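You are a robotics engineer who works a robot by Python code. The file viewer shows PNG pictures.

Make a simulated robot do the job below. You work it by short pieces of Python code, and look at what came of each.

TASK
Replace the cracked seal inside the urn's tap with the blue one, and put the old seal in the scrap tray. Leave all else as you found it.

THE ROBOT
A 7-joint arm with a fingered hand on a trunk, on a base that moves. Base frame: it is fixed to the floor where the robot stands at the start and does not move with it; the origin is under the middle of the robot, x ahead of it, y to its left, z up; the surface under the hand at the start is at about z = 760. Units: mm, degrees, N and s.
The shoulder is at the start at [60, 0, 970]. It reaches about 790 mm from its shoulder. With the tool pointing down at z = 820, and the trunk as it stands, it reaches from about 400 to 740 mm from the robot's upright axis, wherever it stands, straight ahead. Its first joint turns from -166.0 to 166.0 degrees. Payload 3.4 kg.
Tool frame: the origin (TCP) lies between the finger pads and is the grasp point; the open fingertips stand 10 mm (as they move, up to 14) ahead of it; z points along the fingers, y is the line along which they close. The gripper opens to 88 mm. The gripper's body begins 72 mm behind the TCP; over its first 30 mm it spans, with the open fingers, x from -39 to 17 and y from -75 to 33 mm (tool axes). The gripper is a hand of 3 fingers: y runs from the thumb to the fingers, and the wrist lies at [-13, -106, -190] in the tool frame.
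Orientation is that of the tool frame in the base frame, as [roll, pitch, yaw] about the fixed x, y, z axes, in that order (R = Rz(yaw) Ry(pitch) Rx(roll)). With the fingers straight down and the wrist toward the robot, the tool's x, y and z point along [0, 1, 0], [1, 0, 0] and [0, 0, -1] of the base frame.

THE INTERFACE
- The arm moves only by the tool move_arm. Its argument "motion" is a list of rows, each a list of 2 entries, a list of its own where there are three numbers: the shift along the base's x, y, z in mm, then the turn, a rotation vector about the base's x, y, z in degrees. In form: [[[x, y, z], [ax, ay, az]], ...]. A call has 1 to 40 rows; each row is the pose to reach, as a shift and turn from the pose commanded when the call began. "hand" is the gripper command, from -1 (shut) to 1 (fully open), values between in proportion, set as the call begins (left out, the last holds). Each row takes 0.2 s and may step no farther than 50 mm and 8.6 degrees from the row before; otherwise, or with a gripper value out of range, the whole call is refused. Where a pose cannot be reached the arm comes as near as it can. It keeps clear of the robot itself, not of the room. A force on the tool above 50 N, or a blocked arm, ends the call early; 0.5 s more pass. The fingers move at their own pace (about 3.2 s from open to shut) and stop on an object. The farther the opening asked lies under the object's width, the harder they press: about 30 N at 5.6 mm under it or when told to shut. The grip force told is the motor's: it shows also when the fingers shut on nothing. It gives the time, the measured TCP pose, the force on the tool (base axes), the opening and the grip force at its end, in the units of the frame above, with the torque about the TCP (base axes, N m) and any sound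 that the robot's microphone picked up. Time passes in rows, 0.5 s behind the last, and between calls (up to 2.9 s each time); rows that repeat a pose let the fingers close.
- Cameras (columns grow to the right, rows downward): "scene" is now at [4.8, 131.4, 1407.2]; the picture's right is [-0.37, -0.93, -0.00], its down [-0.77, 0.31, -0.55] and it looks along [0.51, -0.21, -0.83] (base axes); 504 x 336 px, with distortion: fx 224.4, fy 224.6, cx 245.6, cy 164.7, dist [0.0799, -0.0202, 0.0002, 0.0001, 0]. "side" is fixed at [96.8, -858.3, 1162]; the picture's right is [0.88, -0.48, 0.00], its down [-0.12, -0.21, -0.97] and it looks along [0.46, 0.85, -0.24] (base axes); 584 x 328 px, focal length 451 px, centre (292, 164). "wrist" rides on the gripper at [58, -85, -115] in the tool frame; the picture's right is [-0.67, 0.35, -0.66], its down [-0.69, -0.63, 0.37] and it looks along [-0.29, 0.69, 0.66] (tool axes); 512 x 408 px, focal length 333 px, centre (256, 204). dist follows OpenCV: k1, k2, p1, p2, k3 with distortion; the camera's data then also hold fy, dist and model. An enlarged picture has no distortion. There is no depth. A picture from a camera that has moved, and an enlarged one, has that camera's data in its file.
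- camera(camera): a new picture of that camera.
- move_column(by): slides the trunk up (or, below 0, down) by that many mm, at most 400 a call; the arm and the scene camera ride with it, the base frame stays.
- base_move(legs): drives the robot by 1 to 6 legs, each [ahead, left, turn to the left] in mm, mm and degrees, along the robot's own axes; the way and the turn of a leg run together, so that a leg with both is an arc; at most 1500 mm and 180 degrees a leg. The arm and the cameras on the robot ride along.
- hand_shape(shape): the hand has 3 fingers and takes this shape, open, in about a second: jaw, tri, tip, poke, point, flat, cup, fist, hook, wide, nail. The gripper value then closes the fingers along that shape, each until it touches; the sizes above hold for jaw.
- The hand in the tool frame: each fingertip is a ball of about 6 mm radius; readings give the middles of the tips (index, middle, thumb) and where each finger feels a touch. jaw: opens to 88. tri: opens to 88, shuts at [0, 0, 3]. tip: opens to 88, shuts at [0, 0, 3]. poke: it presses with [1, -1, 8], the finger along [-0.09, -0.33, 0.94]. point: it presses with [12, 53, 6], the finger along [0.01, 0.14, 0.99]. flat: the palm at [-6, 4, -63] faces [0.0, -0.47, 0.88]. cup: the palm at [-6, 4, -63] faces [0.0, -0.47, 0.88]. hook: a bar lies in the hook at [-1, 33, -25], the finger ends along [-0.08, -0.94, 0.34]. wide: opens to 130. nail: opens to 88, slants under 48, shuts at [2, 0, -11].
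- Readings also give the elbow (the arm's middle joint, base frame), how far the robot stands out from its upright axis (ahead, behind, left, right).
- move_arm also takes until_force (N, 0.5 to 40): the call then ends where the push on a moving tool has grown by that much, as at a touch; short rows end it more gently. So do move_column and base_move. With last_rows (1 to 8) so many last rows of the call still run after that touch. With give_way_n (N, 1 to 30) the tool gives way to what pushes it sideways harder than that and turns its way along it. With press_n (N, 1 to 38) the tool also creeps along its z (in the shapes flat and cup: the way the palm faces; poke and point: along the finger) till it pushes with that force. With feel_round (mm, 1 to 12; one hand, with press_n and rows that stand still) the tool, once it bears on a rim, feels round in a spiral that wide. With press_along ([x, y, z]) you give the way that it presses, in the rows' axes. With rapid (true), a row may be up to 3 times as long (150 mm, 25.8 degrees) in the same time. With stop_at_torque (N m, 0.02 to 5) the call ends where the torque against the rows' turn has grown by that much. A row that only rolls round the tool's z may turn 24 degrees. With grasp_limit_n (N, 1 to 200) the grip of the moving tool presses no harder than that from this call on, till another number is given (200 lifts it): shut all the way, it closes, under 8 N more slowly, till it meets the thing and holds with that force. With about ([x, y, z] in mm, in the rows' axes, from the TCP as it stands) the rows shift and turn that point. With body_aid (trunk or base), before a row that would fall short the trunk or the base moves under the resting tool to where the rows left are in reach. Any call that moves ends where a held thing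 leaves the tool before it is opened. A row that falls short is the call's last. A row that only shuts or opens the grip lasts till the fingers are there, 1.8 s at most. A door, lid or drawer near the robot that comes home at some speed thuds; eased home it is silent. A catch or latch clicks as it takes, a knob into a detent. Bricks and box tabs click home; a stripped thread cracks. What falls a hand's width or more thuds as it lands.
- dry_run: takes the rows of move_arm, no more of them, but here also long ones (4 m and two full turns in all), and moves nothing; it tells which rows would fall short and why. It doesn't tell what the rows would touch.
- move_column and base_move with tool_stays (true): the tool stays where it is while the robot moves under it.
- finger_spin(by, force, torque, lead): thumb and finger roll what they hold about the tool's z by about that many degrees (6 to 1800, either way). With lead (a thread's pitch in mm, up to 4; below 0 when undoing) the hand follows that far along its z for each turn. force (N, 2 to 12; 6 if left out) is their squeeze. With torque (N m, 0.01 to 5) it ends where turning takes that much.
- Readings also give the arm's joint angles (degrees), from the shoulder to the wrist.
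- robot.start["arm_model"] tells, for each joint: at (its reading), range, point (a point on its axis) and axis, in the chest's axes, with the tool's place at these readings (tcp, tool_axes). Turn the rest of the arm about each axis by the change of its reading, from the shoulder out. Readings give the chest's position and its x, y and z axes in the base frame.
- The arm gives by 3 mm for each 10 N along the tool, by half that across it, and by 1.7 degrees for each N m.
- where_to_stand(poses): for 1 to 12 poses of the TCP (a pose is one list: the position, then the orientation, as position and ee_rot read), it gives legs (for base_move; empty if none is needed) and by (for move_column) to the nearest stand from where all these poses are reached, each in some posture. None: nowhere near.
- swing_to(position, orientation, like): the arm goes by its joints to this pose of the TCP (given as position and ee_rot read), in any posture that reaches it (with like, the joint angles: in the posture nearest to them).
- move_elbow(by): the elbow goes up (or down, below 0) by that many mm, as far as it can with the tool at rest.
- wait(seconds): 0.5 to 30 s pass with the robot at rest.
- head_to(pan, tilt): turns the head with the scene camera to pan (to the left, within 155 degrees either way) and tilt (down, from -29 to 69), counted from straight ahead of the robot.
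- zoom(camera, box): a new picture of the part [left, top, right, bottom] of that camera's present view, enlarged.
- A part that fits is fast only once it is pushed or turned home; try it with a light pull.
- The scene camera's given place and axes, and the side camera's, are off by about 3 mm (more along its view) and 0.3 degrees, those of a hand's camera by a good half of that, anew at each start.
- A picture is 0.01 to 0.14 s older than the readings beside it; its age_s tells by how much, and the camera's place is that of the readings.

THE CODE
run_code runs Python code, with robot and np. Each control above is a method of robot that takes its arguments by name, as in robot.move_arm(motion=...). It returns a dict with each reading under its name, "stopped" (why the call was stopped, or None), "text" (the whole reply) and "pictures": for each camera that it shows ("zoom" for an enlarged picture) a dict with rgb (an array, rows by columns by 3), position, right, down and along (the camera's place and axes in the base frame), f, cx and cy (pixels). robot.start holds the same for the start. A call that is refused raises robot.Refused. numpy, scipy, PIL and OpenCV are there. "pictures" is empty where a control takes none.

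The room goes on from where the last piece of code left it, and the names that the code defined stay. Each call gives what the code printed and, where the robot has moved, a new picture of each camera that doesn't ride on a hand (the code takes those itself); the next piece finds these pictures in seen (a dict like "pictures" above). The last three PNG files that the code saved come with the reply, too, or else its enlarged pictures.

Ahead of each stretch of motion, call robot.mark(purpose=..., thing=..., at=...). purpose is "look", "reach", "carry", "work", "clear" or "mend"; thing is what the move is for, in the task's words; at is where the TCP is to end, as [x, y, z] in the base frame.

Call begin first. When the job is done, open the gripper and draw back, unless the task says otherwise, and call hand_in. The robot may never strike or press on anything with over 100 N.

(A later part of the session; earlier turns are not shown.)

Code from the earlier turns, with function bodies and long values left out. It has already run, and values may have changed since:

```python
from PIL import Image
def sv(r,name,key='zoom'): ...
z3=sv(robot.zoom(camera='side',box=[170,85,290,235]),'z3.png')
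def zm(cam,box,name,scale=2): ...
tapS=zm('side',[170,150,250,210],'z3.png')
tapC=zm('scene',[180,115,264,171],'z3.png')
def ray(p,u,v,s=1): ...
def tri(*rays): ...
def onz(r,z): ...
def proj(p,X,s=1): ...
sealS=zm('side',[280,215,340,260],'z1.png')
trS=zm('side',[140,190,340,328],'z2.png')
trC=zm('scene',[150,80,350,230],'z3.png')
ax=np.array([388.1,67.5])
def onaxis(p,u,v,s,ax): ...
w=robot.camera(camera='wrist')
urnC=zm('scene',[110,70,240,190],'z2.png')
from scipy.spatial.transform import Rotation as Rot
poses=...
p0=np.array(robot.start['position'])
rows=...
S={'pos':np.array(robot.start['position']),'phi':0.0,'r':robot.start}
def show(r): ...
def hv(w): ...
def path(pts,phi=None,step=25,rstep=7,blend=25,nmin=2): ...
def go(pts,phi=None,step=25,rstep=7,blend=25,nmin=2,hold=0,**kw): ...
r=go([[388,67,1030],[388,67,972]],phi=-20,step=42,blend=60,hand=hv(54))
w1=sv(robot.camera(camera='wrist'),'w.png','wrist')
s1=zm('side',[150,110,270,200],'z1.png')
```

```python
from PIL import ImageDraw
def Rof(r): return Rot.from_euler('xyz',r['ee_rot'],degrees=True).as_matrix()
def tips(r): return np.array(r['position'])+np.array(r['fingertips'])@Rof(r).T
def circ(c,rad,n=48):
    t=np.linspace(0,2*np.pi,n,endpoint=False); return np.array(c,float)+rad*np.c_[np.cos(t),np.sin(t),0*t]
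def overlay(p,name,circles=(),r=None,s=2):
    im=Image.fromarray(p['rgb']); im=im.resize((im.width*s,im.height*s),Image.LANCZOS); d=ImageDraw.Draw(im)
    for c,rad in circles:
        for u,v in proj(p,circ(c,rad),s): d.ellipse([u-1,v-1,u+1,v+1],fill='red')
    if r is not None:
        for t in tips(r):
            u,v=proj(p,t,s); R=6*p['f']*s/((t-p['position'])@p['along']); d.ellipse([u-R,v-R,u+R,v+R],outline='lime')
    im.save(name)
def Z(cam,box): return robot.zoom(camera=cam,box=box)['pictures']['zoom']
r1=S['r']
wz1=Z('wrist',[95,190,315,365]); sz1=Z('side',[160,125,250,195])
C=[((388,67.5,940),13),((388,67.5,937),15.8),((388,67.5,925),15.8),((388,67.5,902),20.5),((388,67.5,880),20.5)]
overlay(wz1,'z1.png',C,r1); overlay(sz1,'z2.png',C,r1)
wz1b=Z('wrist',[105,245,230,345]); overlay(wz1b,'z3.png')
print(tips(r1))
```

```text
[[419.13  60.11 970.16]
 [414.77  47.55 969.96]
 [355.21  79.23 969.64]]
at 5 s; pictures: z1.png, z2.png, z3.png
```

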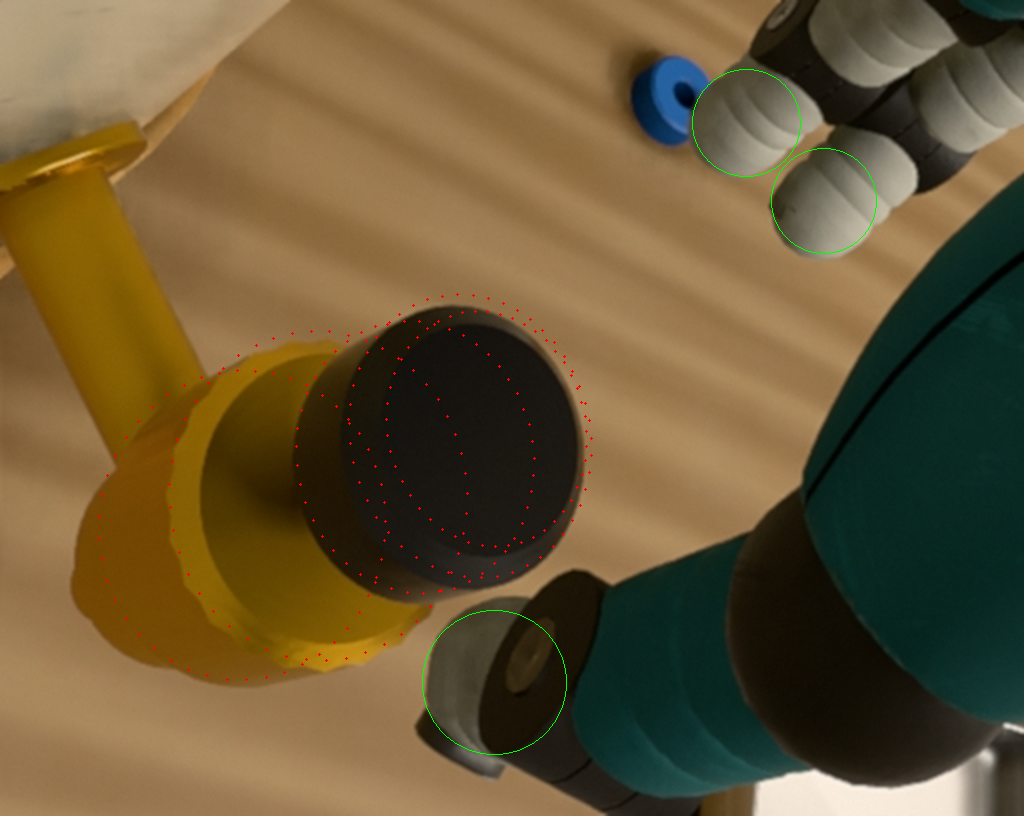

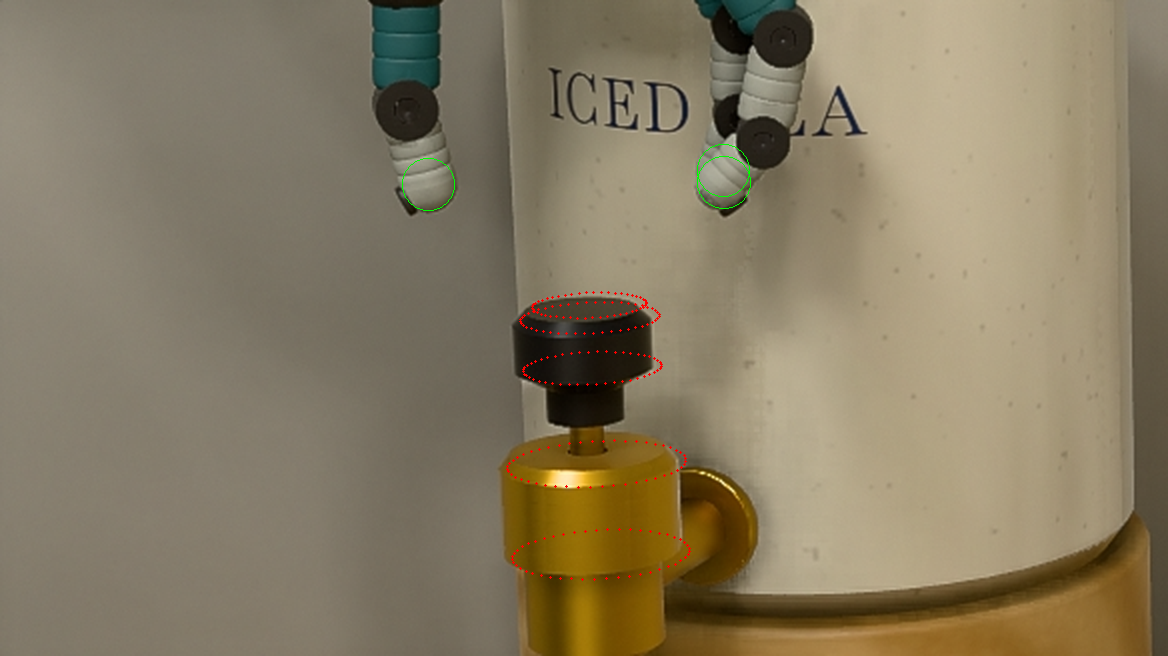

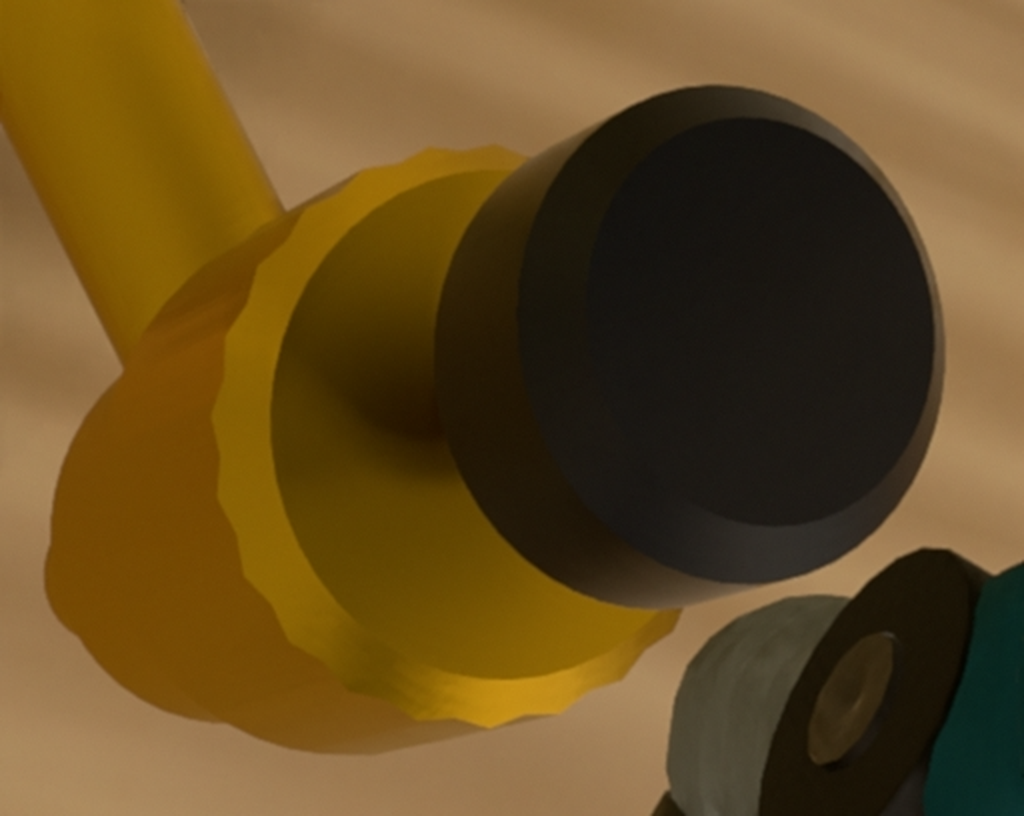

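```python
def fitc(p,uv,z,s=2):
    X=np.array([onz(ray(p,u,v,s),z) for u,v in uv])[:,:2]
    A=np.c_[2*X,np.ones(len(X))]; c=np.linalg.lstsq(A,(X**2).sum(1),rcond=None)[0]
    R=np.sqrt(c[2]+c[0]**2+c[1]**2); return c[:2],round(R,2),(np.linalg.norm(X-c[:2],axis=1)-R)
for z in (938,939,940):
    print(z,fitc(wz1b,[(750,117),(934,340),(775,526),(587,300),(880,185),(895,460)],z))
for z in (904,905,906):
    print(z,fitc(wz1b,[(490,169),(271,420),(505,679),(330,250),(340,600),(640,622)],z))
o,d=ray(tapS,527,87,2)
for y in (66,67,68): print(o+d*(y-o[1])/d[1])
print('seal',tri(ray(wz1,686,94,2),ray(sealS,579,292,2)))
```

```text
938 (array([387.29,  67.07]), np.float64(12.91), array([-0.  ,  0.02,  0.07, -0.03,  0.02, -0.08]))
939 (array([386.89,  67.63]), np.float64(12.83), array([-0.  ,  0.02,  0.07, -0.03,  0.02, -0.08]))
940 (array([386.5 ,  68.19]), np.float64(12.74), array([-0.  ,  0.02,  0.07, -0.03,  0.02, -0.08]))
904 (array([387.28,  67.06]), np.float64(17.86), array([ 0.03, -0.  ,  0.17, -0.01, -0.09, -0.11]))
905 (array([386.96,  67.51]), np.float64(17.76), array([ 0.03, -0.  ,  0.17, -0.01, -0.09, -0.11]))
906 (array([386.64,  67.97]), np.float64(17.67), array([ 0.03, -0.  ,  0.17, -0.01, -0.09, -0.11]))
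[385.75  66.   939.6 ]
[386.07  67.   939.36]
[386.38  68.   939.12]
seal (array([571.37, -68.84, 773.17]), [0.018693515331128892, 0.018693515330980088])
at 5 s; pictures: none, as the robot has not moved
```

```python
AX=np.array([386.9,67.6])
r=go([[388.3,68.2,931.5]],step=14,hand=hv(44))
def look(cz=930,C=(),n1='z1.png',n2='z2.png',wbox=[130,180,330,340],half=36,tipsov=False):
    r=S['r']; P=np.array([*r['position'][:2],cz]); u,v=proj(robot.start['pictures']['side'],P)
    s=Z('side',[float(u-half*1.3),float(v-half*.8),float(u+half*1.3),float(v+half*.8)]); w=Z('wrist',wbox)
    overlay(s,n1,C,r if tipsov else None); overlay(w,n2,C,r if tipsov else None); return s,w
s,w=look(925)
```

```text
stopped: None | t: 6.3 | position: [389.6, 68.3, 930.3] | ee_rot: [179.9, 0.0, 70.0] | ft_force: [0.5, 1.2, -0.6] | ft_torque: [-0.01, 0.0, -0.02] | width: 43.8 | grasp_force: 0.0 | fingertips: [[5.7, 26.8, 3.1], [-9.0, 28.4, 2.7], [-0.4, -28.5, 2.1]] | joint angles: [30.7, -27.6, 44.1, 134.8, -2.8, 34.3, 37.3] | elbow: [-14.5, 72.2, 1212.7] {"joints allow a turn about the tool's z of": [0.0, -200.0], 'chest position': [-0.0, 0.3, 967.4]}
at 6 s; pictures: scene, side, z1.png, z2.png
```

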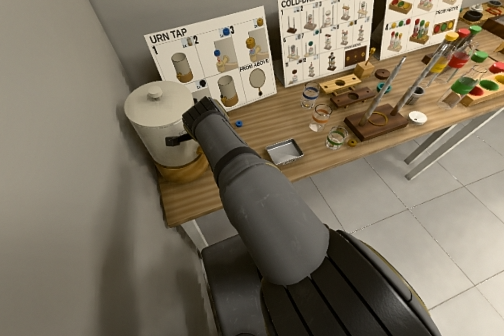

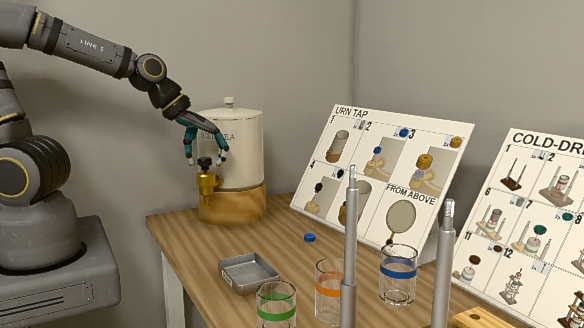

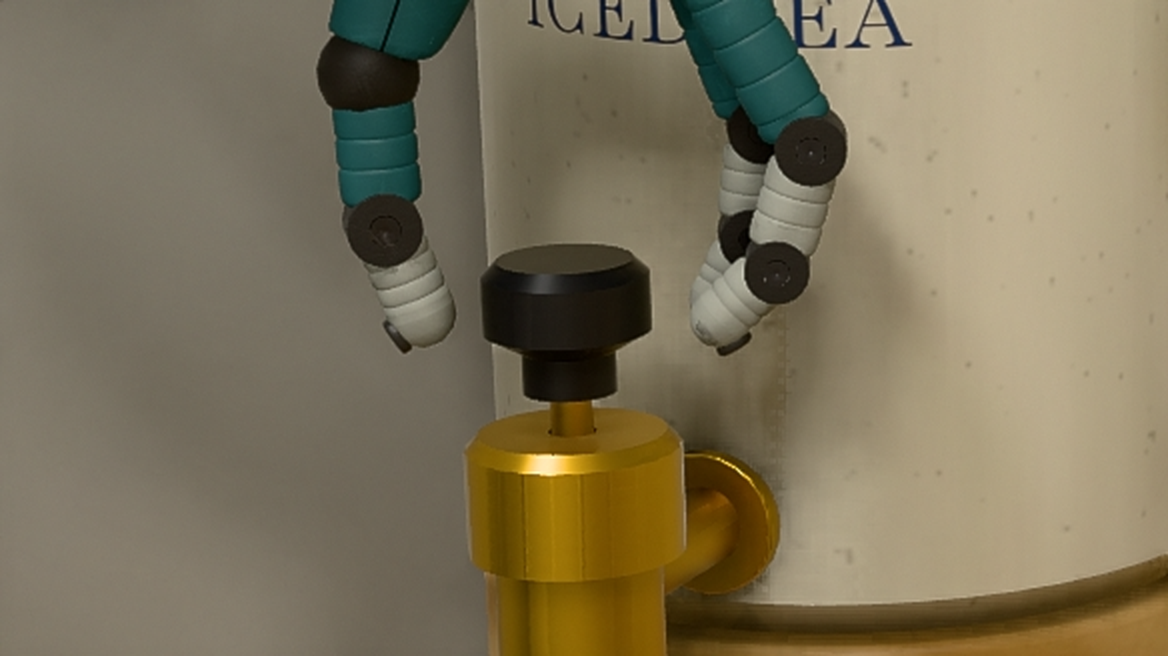

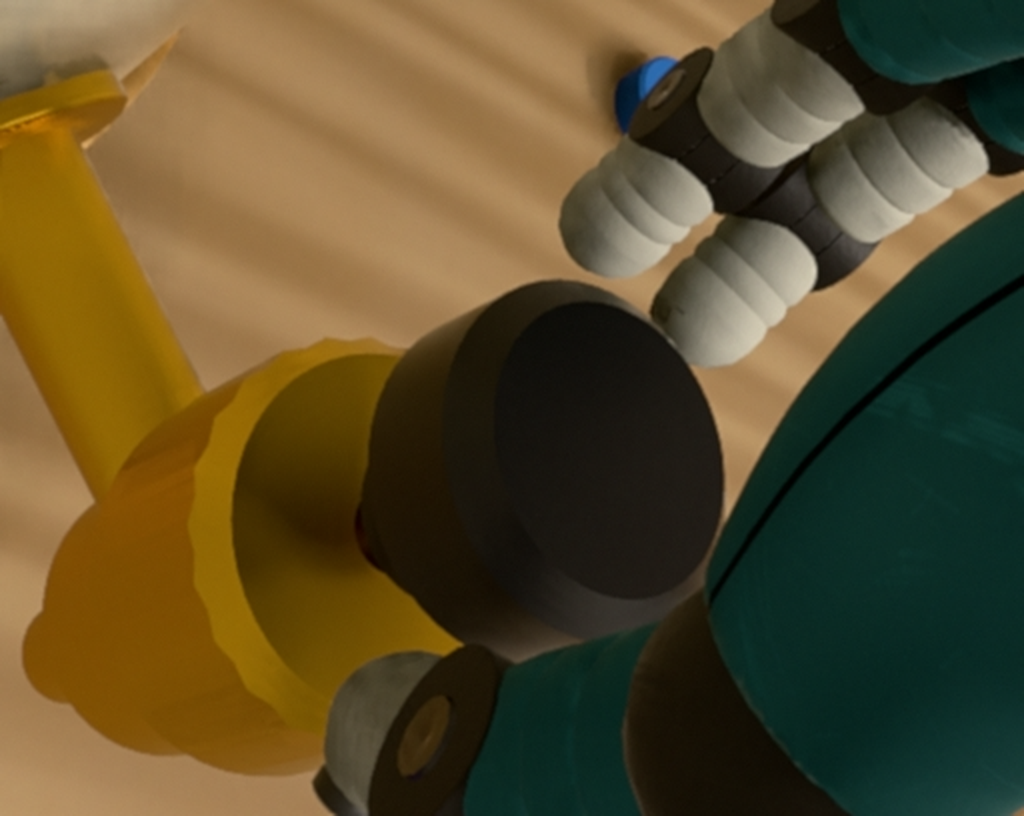

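```python
r=go([S['pos']+[-1.8,0.1,1.6]],nmin=2,hold=3,hand=-1,grasp_limit_n=25)
print(r['text'])
s,w=look(925)
```

```text
stopped: None | t: 7.9 | position: [386.5, 68.2, 932.1] | ee_rot: [179.9, 0.0, 70.0] | ft_force: [0.0, 1.6, -0.5] | ft_torque: [0.05, 0.0, 0.05] | width: 23.7 | grasp_force: 24.8 | fingertips: [[4.4, 18.9, 3.5], [-8.6, 17.2, 3.2], [0.2, -17.4, 1.9]] | joint angles: [29.9, -28.2, 43.2, 135.0, -2.4, 34.8, 36.7] | elbow: [-16.7, 70.2, 1211.2] {'mean force': [0.48, 0.41, 0.04], 'touch': [[4.5, 15.7, 3.6], [-6.4, 14.5, 3.1], [-0.1, -15.5, 1.6]], "joints allow a turn about the tool's z of": [0.0, -200.0], 'chest position': [0.1, 0.4, 967.4]}
t: 7.9
position: [386.5, 68.2, 932.1]
ee_rot: [179.9, 0.0, 70.0]
ft_force: [0.0, 1.6, -0.5]
mean force: [0.48, 0.41, 0.04]
ft_torque: [0.05, 0.0, 0.05]
width: 23.7
grasp_force: 24.8
shape: jaw
fingertips: [[4.4, 18.9, 3.5], [-8.6, 17.2, 3.2], [0.2, -17.4, 1.9]]
touch: [[4.5, 15.7, 3.6], [-6.4, 14.5, 3.1], [-0.1, -15.5, 1.6]]
joint angles: [29.9, -28.2, 43.2, 135.0, -2.4, 34.8, 36.7]
elbow: [-16.7, 70.2, 1211.2]
joints allow a turn about the tool's z of: [0.0, -200.0]
trunk travel left (down, up): [-443.0, 147.0]
robot x, y, heading: [-2.4, -4.3, 0.1]
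stands out: [432.0, 245.0, 239.0, 237.0]
chest position: [0.1, 0.4, 967.4]
chest axes: [[1.0, 0.0, 0.0007], [0.0, 1.0, -0.0009], [-0.0007, 0.0009, 1.0]]
head pan, tilt: [-21.9, 56.6]
at 8 s; pictures: scene, side, z1.png, z2.png
```

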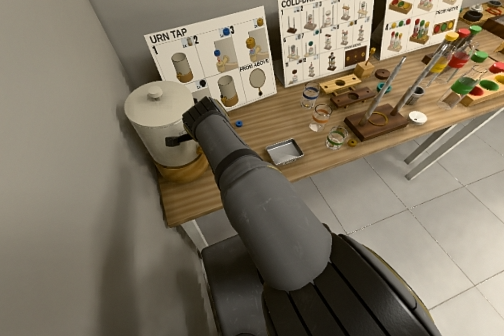

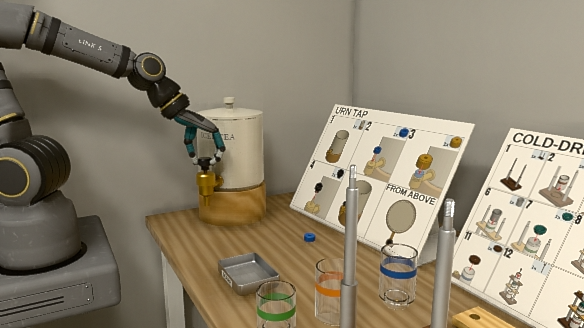

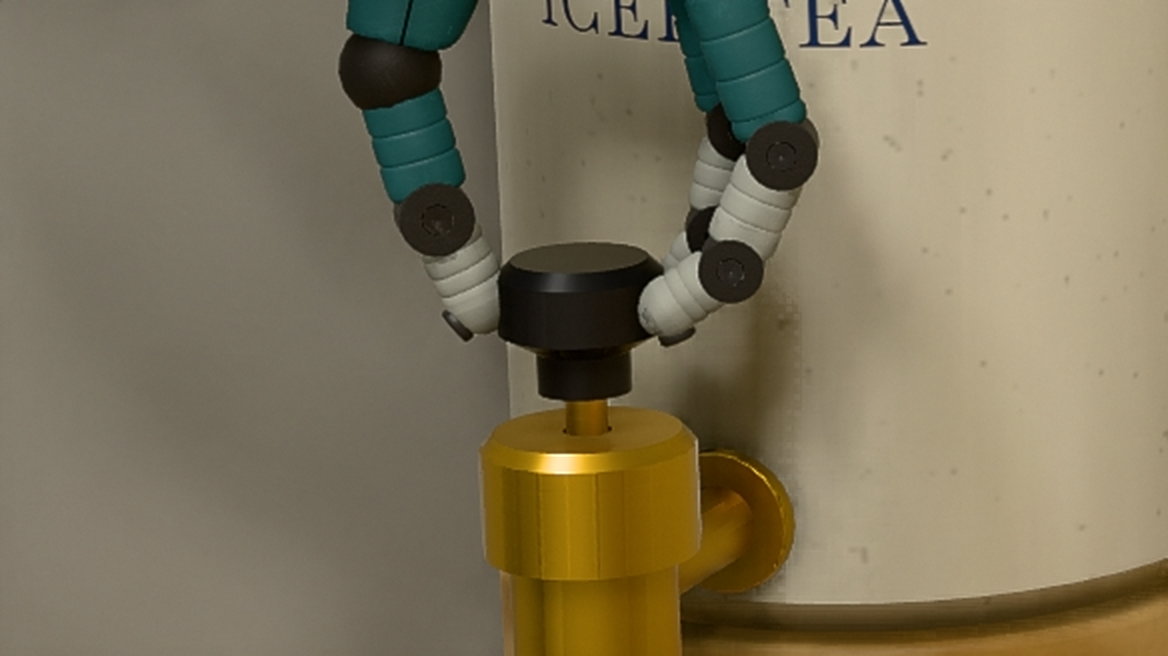

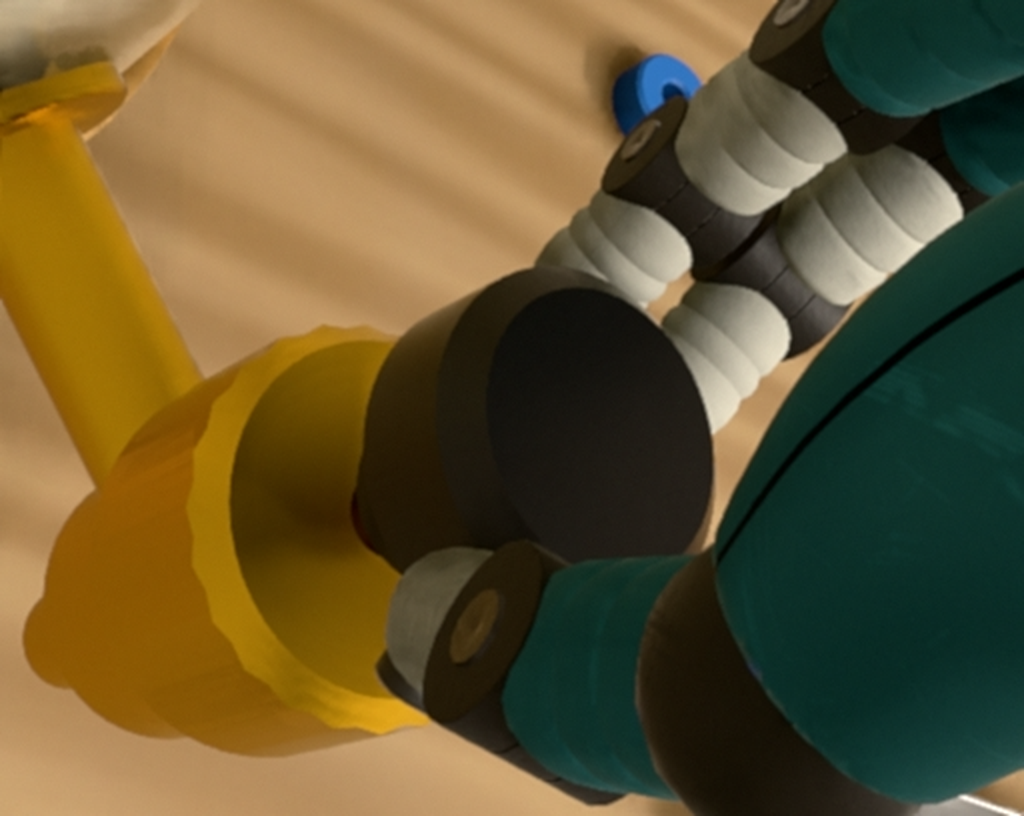

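```python
knob_r=S['r']; knob_s,knob_w=s,w
robot.mark(purpose='work',thing="knob of the urn's tap",at=[386.5,68.3,964])
r=go([S['pos']+[0,0,31]],step=5,until_force=24)
s,w=look(940)
```

```text
stopped: None | t: 10.2 | position: [387.4, 69.1, 964.0] | ee_rot: [179.9, 0.0, 70.0] | ft_force: [0.2, -0.2, -0.6] | ft_torque: [-0.01, -0.02, -0.02] | width: 23.2 | grasp_force: 24.8 | fingertips: [[4.4, 18.9, 3.5], [-8.6, 17.2, 3.2], [0.2, -17.4, 1.9]] | joint angles: [27.9, -29.6, 39.6, 130.7, -1.4, 40.8, 34.0] | elbow: [-22.6, 70.0, 1211.1] {'touch': [[3.1, 16.5, 3.0], [-6.9, 14.9, 4.1], [-0.8, -14.5, 2.0]], "joints allow a turn about the tool's z of": [0.0, -200.0], 'chest position': [-0.0, 0.2, 967.4], 'heard': 'pop'}
at 10 s; pictures: scene, side, z1.png, z2.png
```

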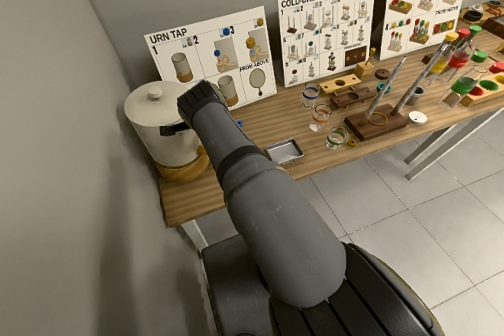

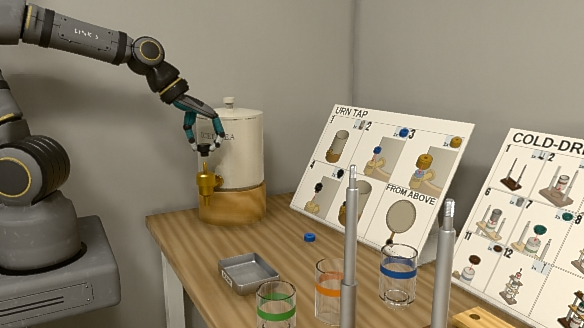

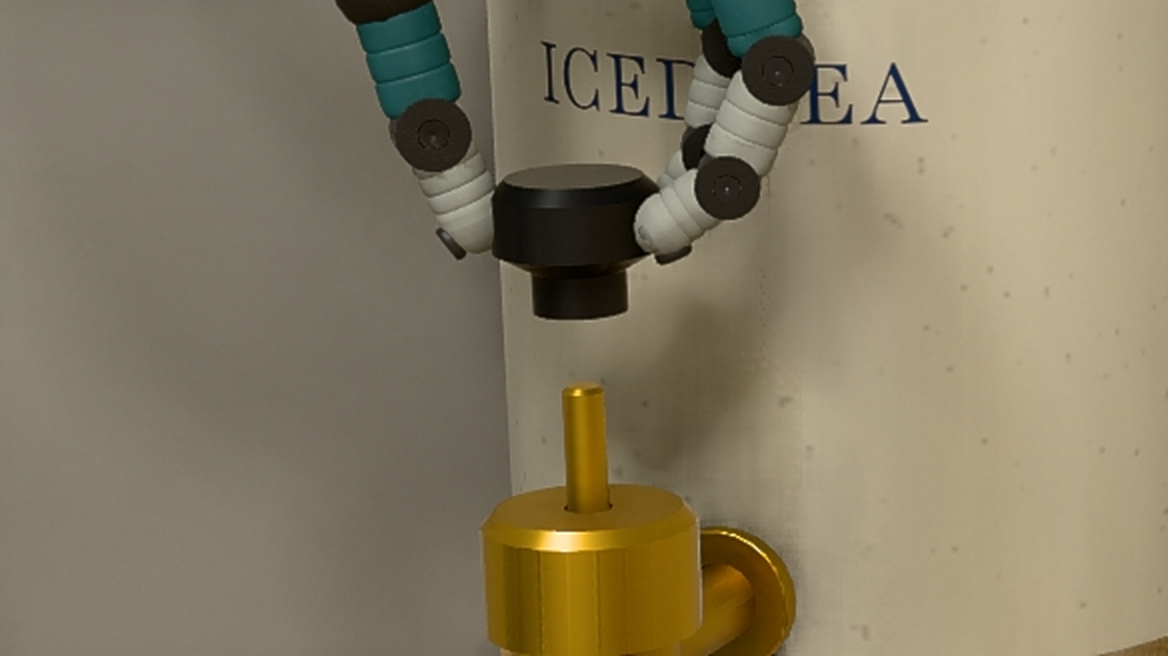

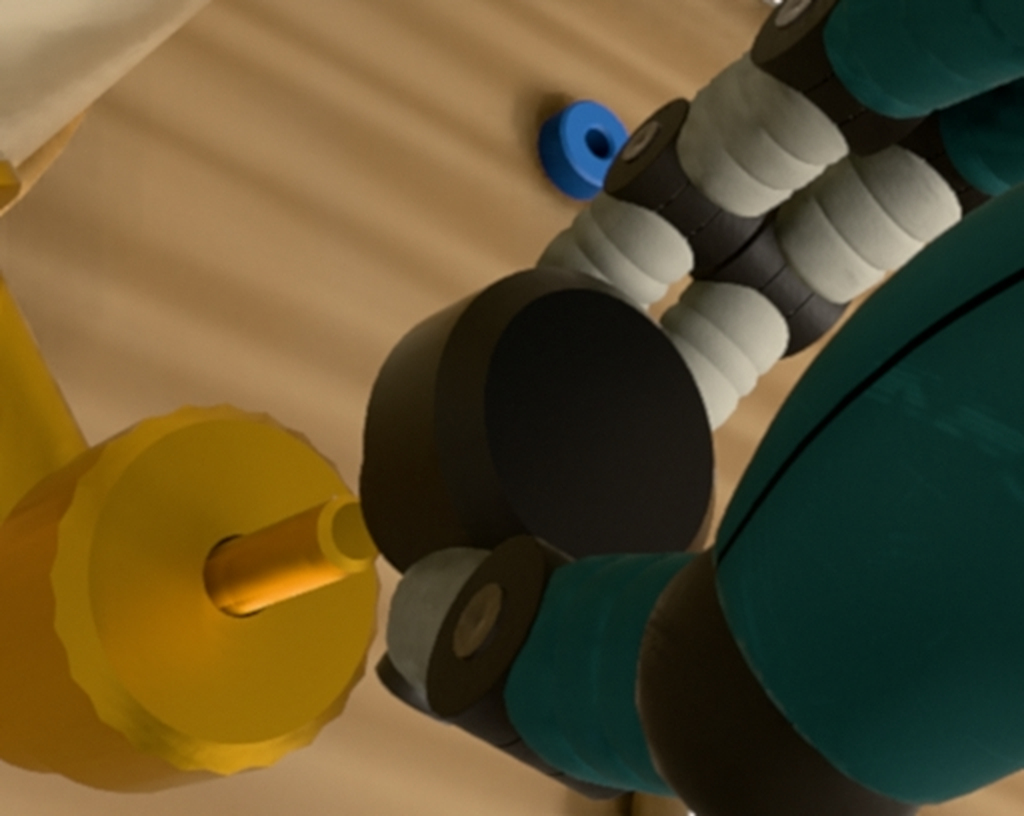

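```python
knob_up_r=S['r']; knob_up_s,knob_up_w=s,w
print('stem top',tri(ray(s,583,387,2),ray(w,355,532,2)), 'knob bottom',onaxis(s,580,312,2,AX))
print('glasses',onz(ray(trC,795,208,2),760),onz(ray(trC,752,108,2),760),onz(ray(trC,865,285,2),760))
robot.mark(purpose='carry',thing="knob of the urn's tap",at=[510,-165,780])
r=go([[440,-30,966],[510,-165,860],[510,-165,788]],step=38,blend=60)
r=go([[510,-165,776]],step=2,until_force=2.5)
s,w=look(780)
```

```text
stem top (array([386.6 ,  67.87, 929.06]), [0.4857397754398771, 0.48573977543996255]) knob bottom (np.float64(-0.6875241534783167), np.float64(943.5593500984263))
glasses [ 461.25 -341.33  760.  ] [ 585.29 -370.85  760.  ] [ 366.25 -349.51  760.  ]
stopped: None | t: 13.6 | position: [509.2, -164.2, 789.1] | ee_rot: [179.9, 0.0, 70.0] | ft_force: [-0.5, -0.1, -0.4] | ft_torque: [0.03, 0.01, 0.0] | width: 23.3 | grasp_force: 25.0 | fingertips: [[4.4, 18.9, 3.5], [-8.6, 17.2, 3.2], [0.2, -17.4, 1.9]] | joint angles: [29.4, 25.7, 8.2, 113.4, -21.1, 4.5, 17.3] | elbow: [189.2, -67.6, 1188.6] {'touch': [[2.6, 16.1, 2.9], [-6.5, 14.7, 2.6], [0.2, -14.4, 1.3]], "joints allow a turn about the tool's z of": [150.0, -140.0], 'chest position': [0.5, -0.3, 967.4]}
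t: 15.7
position: [509.6, -165.4, 781.5]
ee_rot: [179.9, 0.0, 70.0]
ft_force: [0.2, 0.6, 1.0]
ft_torque: [0.03, 0.0, 0.03]
width: 23.3
grasp_force: 24.8
shape: jaw
fingertips: [[4.4, 18.9, 3.5], [-8.6, 17.2, 3.2], [0.2, -17.4, 1.9]]
touch: [[3.5, 15.9, 2.4], [-6.1, 15.5, 2.6], [0.0, -14.8, 1.9]]
joint angles: [28.2, 27.0, 6.8, 113.2, -21.1, 3.2, 17.6]
elbow: [195.3, -66.8, 1186.0]
joints allow a turn about the tool's z of: [150.0, -140.0]
trunk travel left (down, up): [-442.0, 148.0]
robot x, y, heading: [-2.4, -4.3, 0.1]
stands out: [556.0, 245.0, 238.0, 237.0]
chest position: [0.4, -0.3, 967.4]
chest axes: [[1.0, 0.0, 0.0003], [0.0, 1.0, -0.0002], [-0.0003, 0.0002, 1.0]]
head pan, tilt: [-21.9, 56.6]
stopped in row 8: the force on the tool changed by as much as was asked; the commanded pose now lies on the row's line, as far along as the tool got
stopped: stopped in row 8: the force on the tool changed by as much as was asked; the commanded pose now lies on the row's line, as far along as the tool got | t: 15.7 | position: [509.6, -165.4, 781.5] | ee_rot: [179.9, 0.0, 70.0] | ft_force: [0.2, 0.6, 1.0] | ft_torque: [0.03, 0.0, 0.03] | width: 23.3 | grasp_force: 24.8 | fingertips: [[4.4, 18.9, 3.5], [-8.6, 17.2, 3.2], [0.2, -17.4, 1.9]] | joint angles: [28.2, 27.0, 6.8, 113.2, -21.1, 3.2, 17.6] | elbow: [195.3, -66.8, 1186.0] {'touch': [[3.5, 15.9, 2.4], [-6.1, 15.5, 2.6], [0.0, -14.8, 1.9]], "joints allow a turn about the tool's z of": [150.0, -140.0], 'chest position': [0.4, -0.3, 967.4], 'stopped in row 8': "the force on the tool changed by as much as was asked; the commanded pose now lies on the row's line, as far along as the tool got"}
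at 16 s; pictures: scene, side, z1.png, z2.png
```

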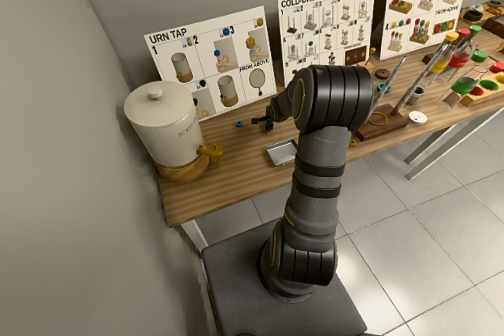

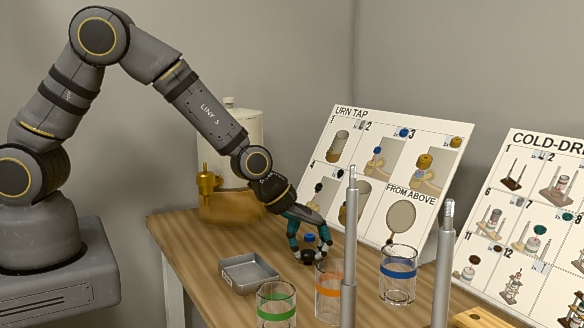

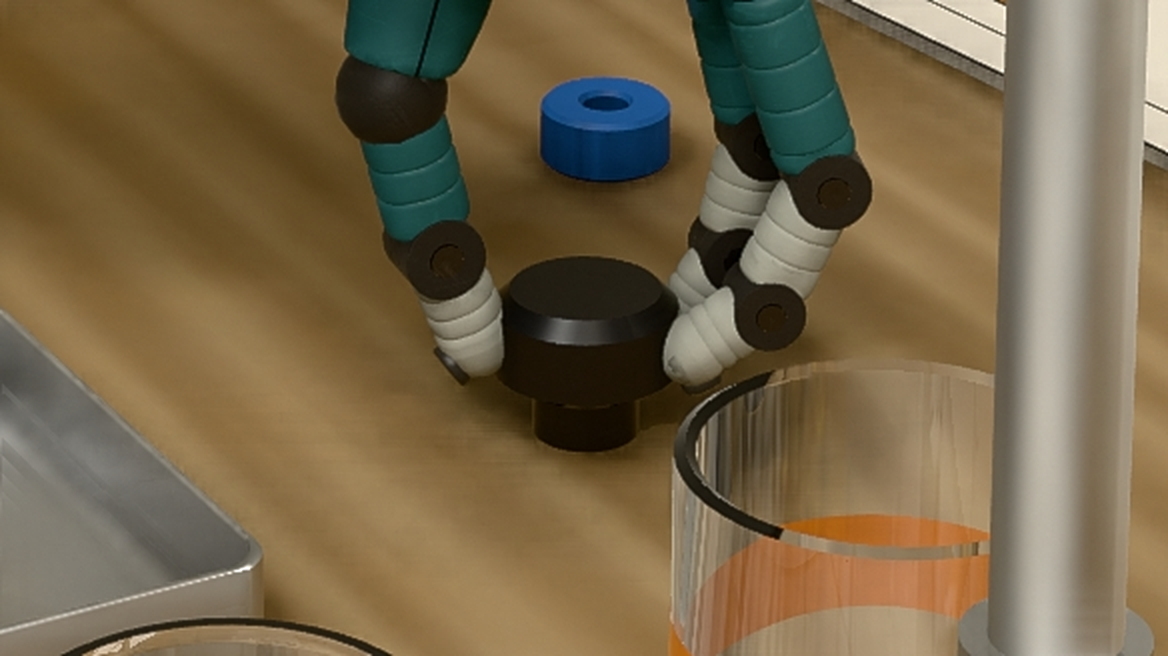

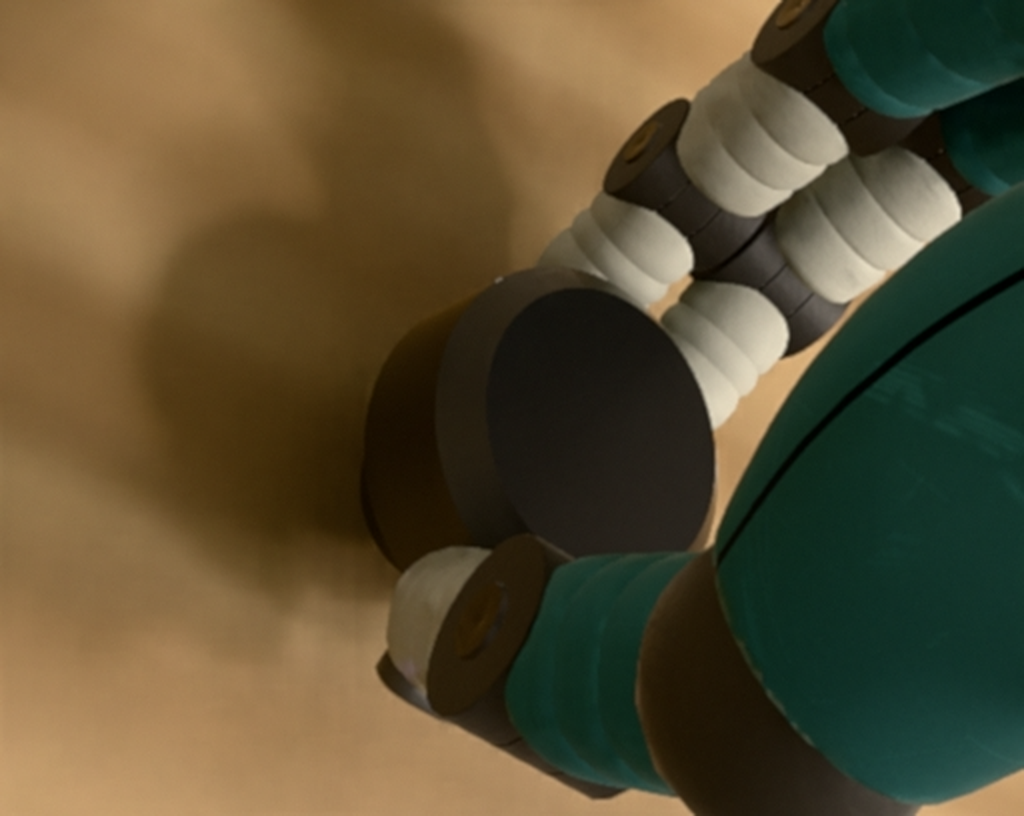

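```python
knob_tab_r=S['r']; knob_tab_w=w
def go(pts,phi=None,step=25,rstep=7,blend=25,nmin=2,hold=0,pre=0,**kw):
    rows=[[[0,0,0],[0,0,0]]]*pre+path(pts,phi,step,rstep,blend,nmin); rows+=[rows[-1]]*hold
    p0=S['pos'].copy(); p1=np.array(pts[-1],float)
    r=robot.move_arm(motion=rows,**kw)
    if any(k in kw for k in('press_n','give_way_n')):
        S['pos']=np.array(r['position']); S['phi']=(r['ee_rot'][2]-90+180)%360-180
    elif r['stopped']:
        if len(pts)==1 and np.linalg.norm(p1-p0)>0:
            d=(p1-p0)/np.linalg.norm(p1-p0); S['pos']=p0+d*((np.array(r['position'])-p0)@d)
        else: S['pos']=np.array(r['position'])
        S['phi']=(r['ee_rot'][2]-90+180)%360-180
    else:
        S['pos']=p1; S['phi']=S['phi'] if phi is None else phi
    show(r); return r
S['pos']=np.array([510,-165,781.5])
robot.mark(purpose='clear',thing="knob of the urn's tap",at=[510,-165,835])
r=go([[510,-165,835]],step=22,pre=1,hand=hv(48))
robot.mark(purpose='reach',thing="brass bonnet of the urn's tap",at=[386.9,67.6,896])
r=robot.hand_shape(shape='tip'); show(r)
s,w=look(810,half=45)
```

```text
stopped: None | t: 18.8 | position: [509.7, -165.3, 833.0] | ee_rot: [179.9, 0.0, 70.0] | ft_force: [-0.3, 0.1, -0.5] | ft_torque: [0.01, -0.01, 0.04] | width: 47.8 | grasp_force: 0.0 | fingertips: [[5.3, 30.1, 3.3], [-10.1, 30.5, 2.9], [-0.9, -31.4, 3.4]] | joint angles: [36.6, 20.2, 16.3, 112.1, -17.9, 11.9, 13.2] | elbow: [162.9, -64.1, 1201.7] {"joints allow a turn about the tool's z of": [150.0, -140.0], 'chest position': [0.4, -0.3, 967.4]}
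stopped: None | t: 19.7 | position: [509.6, -165.1, 833.0] | ee_rot: [179.9, 0.0, 70.0] | ft_force: [0.3, -0.8, 0.0] | ft_torque: [-0.02, 0.0, 0.0] | width: 80.9 | grasp_force: 0.0 | fingertips: [[-0.3, 46.8, 2.6], [-8.0, -3.1, -37.5], [-0.2, -50.1, 1.5]] | joint angles: [36.6, 20.1, 16.2, 112.2, -17.9, 11.9, 13.2] | elbow: [162.9, -64.1, 1201.7] {'chest position': [0.4, -0.3, 967.4]}
at 20 s; pictures: scene, side, z1.png, z2.png
```

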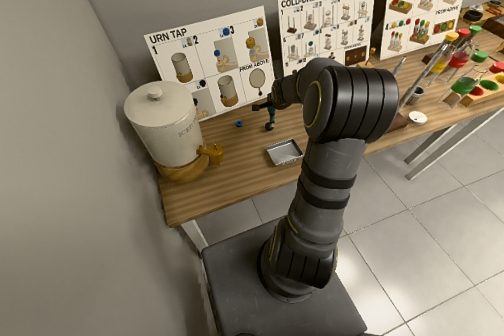

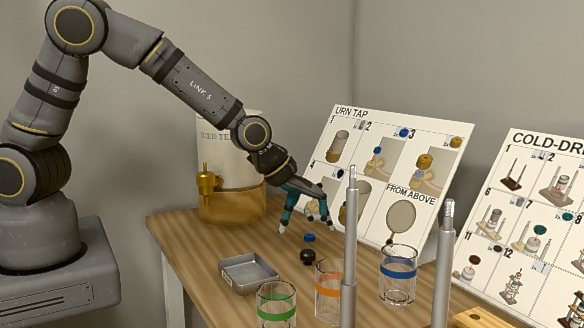

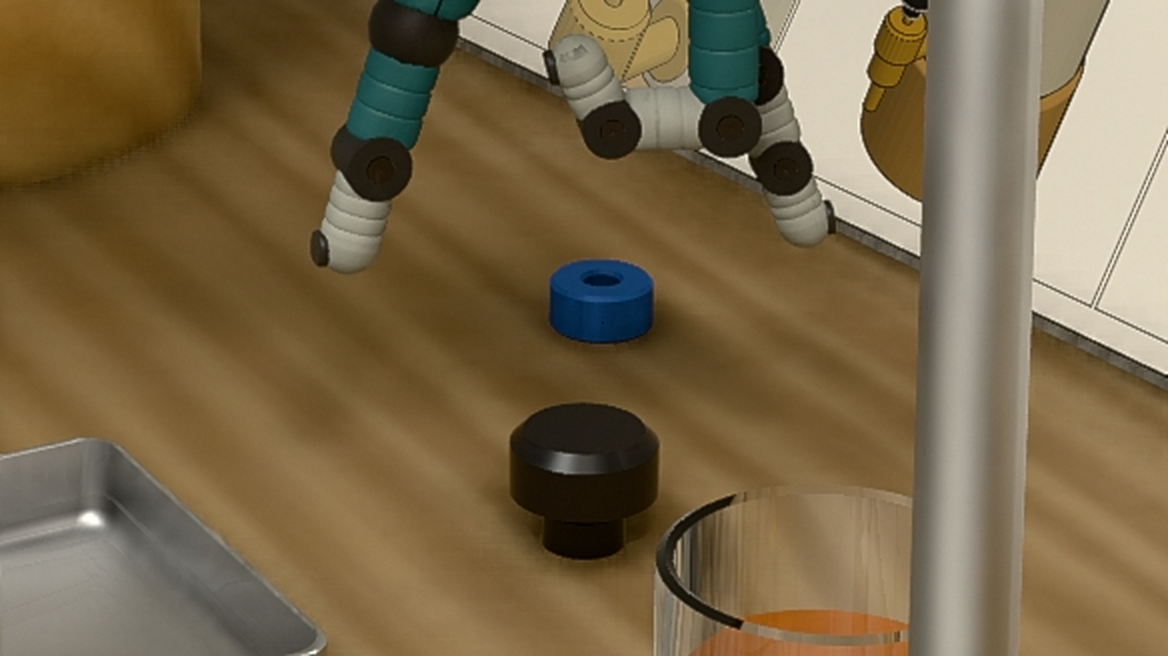

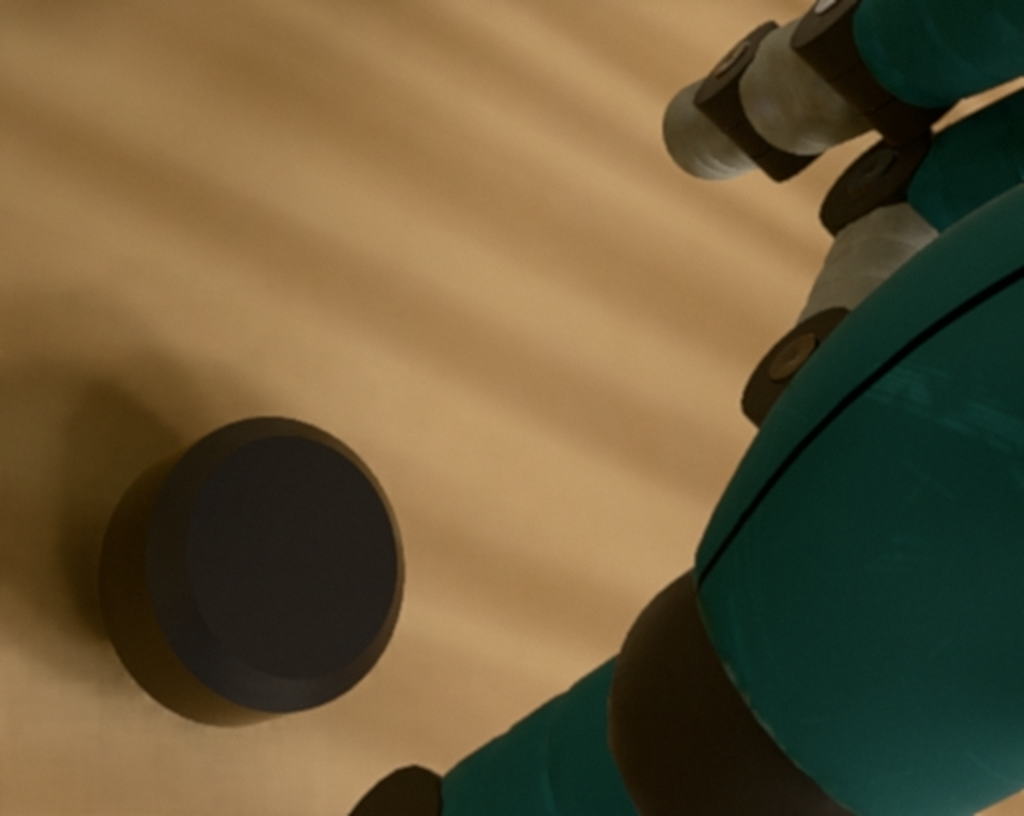

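```python
def totool(X,r=None):
    r=r or S['r']; return (np.array(X)-r['position'])@Rof(r)
def ontoolx(p,u,v,x,r=None):
    r=r or S['r']; o,d=ray(p,u,v,2); o=totool(o,r); d=d@Rof(r); return o+d*(x-o[0])/d[0]
for x in (0,-2,-4,-6,-8): print(x,'DIP w',ontoolx(w,793,355,x),'s',ontoolx(s,611,131,x-12),'PIP w',ontoolx(w,872,170,x),'s',ontoolx(s,730,127,x-12))
print('knob on table',fitc(w,[(285,435),(397,565),(305,678),(188,550),(365,475),(370,645)],788.3))
```

```text
0 DIP w [  0.     1.35 -26.66] s [-12.     2.88 -25.68] PIP w [  0.    23.56 -27.44] s [-12.    27.9  -25.08]
-2 DIP w [ -2.     4.27 -23.66] s [-14.     2.48 -26.46] PIP w [ -2.    27.23 -24.48] s [-14.    27.44 -25.86]
-4 DIP w [ -4.     7.19 -20.67] s [-16.     2.09 -27.23] PIP w [ -4.    30.9  -21.51] s [-16.    26.99 -26.64]
-6 DIP w [ -6.    10.11 -17.68] s [-18.     1.7  -28.01] PIP w [ -6.    34.58 -18.54] s [-18.    26.53 -27.42]
-8 DIP w [ -8.    13.03 -14.68] s [-20.     1.31 -28.79] PIP w [ -8.    38.25 -15.58] s [-20.    26.08 -28.2 ]
knob on table (array([ 508.56, -163.48]), np.float64(12.63), array([ 0.11, -0.08,  0.01, -0.07, -0.06,  0.09]))
at 20 s; pictures: none, as the robot has not moved
```

```python
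from scipy.optimize import least_squares
T=[ray(s1,484,100,2),ray(s1,494,300,2),ray(s1,968,100,2),ray(s1,974,450,2),ray(urnC,268,320,2),ray(urnC,350,460,2),ray(urnC,615,260,2),ray(urnC,645,360,2),ray(w1,200,152),ray(w1,240,121),ray(tapC,228,75,2),ray(tapC,262,218,2)]
def res(x):
    out=[]
    for o,d in T:
        n=np.array([d[1],-d[0]]);n/=np.linalg.norm(n); out.append(abs((x[:2]-o[:2])@n)-x[2])
    return out
f=least_squares(res,[485,165,80]); print(f.x,f.fun,'gap',np.linalg.norm(f.x[:2]-AX)-f.x[2])
for z in (862,866,870): print(z,[ (onz(ray(wz1,u,v,2),z)[:2]-AX)@np.array([.707,.707]) for u,v in [(135,121),(146,145)]])
print('flange',onaxis(tapS,655,272,2,AX+40),onaxis(tapS,665,409,2,AX+40))
for p,r_,uv in[(sz1,r1,(813,38)),(knob_s,knob_r,(819,152))]: print('PIP outer',ontoolx(p,*uv,-14,r_))
print('idx PIP wrist',[ontoolx(knob_w,790,8,x,knob_r) for x in (14,16,18,20)])
print('mid PIP ctr side',[ontoolx(knob_s,781,156,x,knob_r) for x in (-12,-16,-20)])
tapC2=zm('scene',[180,125,240,170],'z1.png')
tapS2=zm('side',[180,155,240,200],'z2.png')
```

```text
[483.47 166.74  80.56] [-1.23 -1.13 -0.67 -0.51  0.39  1.41 -2.52  0.02  0.25  1.43  1.39  1.16] gap 57.84299040284043
862 [np.float64(61.81923807665422), np.float64(57.67077909608107)]
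866 [np.float64(61.023493286309424), np.float64(56.94875192422713)]
870 [np.float64(60.22774849596458), np.float64(56.22672475237316)]
flange (np.float64(-2.134090920710905), np.float64(886.3209580681009)) (np.float64(-1.2392622504981239), np.float64(856.0136682117961))
PIP outer [-14.    54.27 -30.77]
PIP outer [-14.    45.68 -28.83]
idx PIP wrist [array([ 14. ,  30.8, -28.6]), array([ 16.  ,  25.63, -32.51]), array([ 18.  ,  20.46, -36.42]), array([ 20.  ,  15.29, -40.33])]
mid PIP ctr side [array([-12.  ,  38.57, -27.88]), array([-16.  ,  38.6 , -28.72]), array([-20.  ,  38.63, -29.56])]
z1.png (332, 504, 3) {'position': array([   5. ,  132. , 1406.8]), 'right': array([-0.37, -0.93,  0.  ]), 'down': array([-0.77,  0.31, -0.55]), 'along': array([ 0.51, -0.21, -0.83]), 'f': 1661.3, 'cx': 513.9, 'cy': 292.6, 'age_s': 0.088}
z2.png (328, 584, 3) {'position': array([  96.8, -858.3, 1162. ]), 'right': array([ 0.88, -0.48,  0.  ]), 'down': array([-0.12, -0.21, -0.97]), 'along': array([ 0.46,  0.85, -0.24]), 'f': 3284.3, 'cx': 889.7, 'cy': 65.6, 'age_s': 0.068}
at 22 s; pictures: z1.png, z2.png
```

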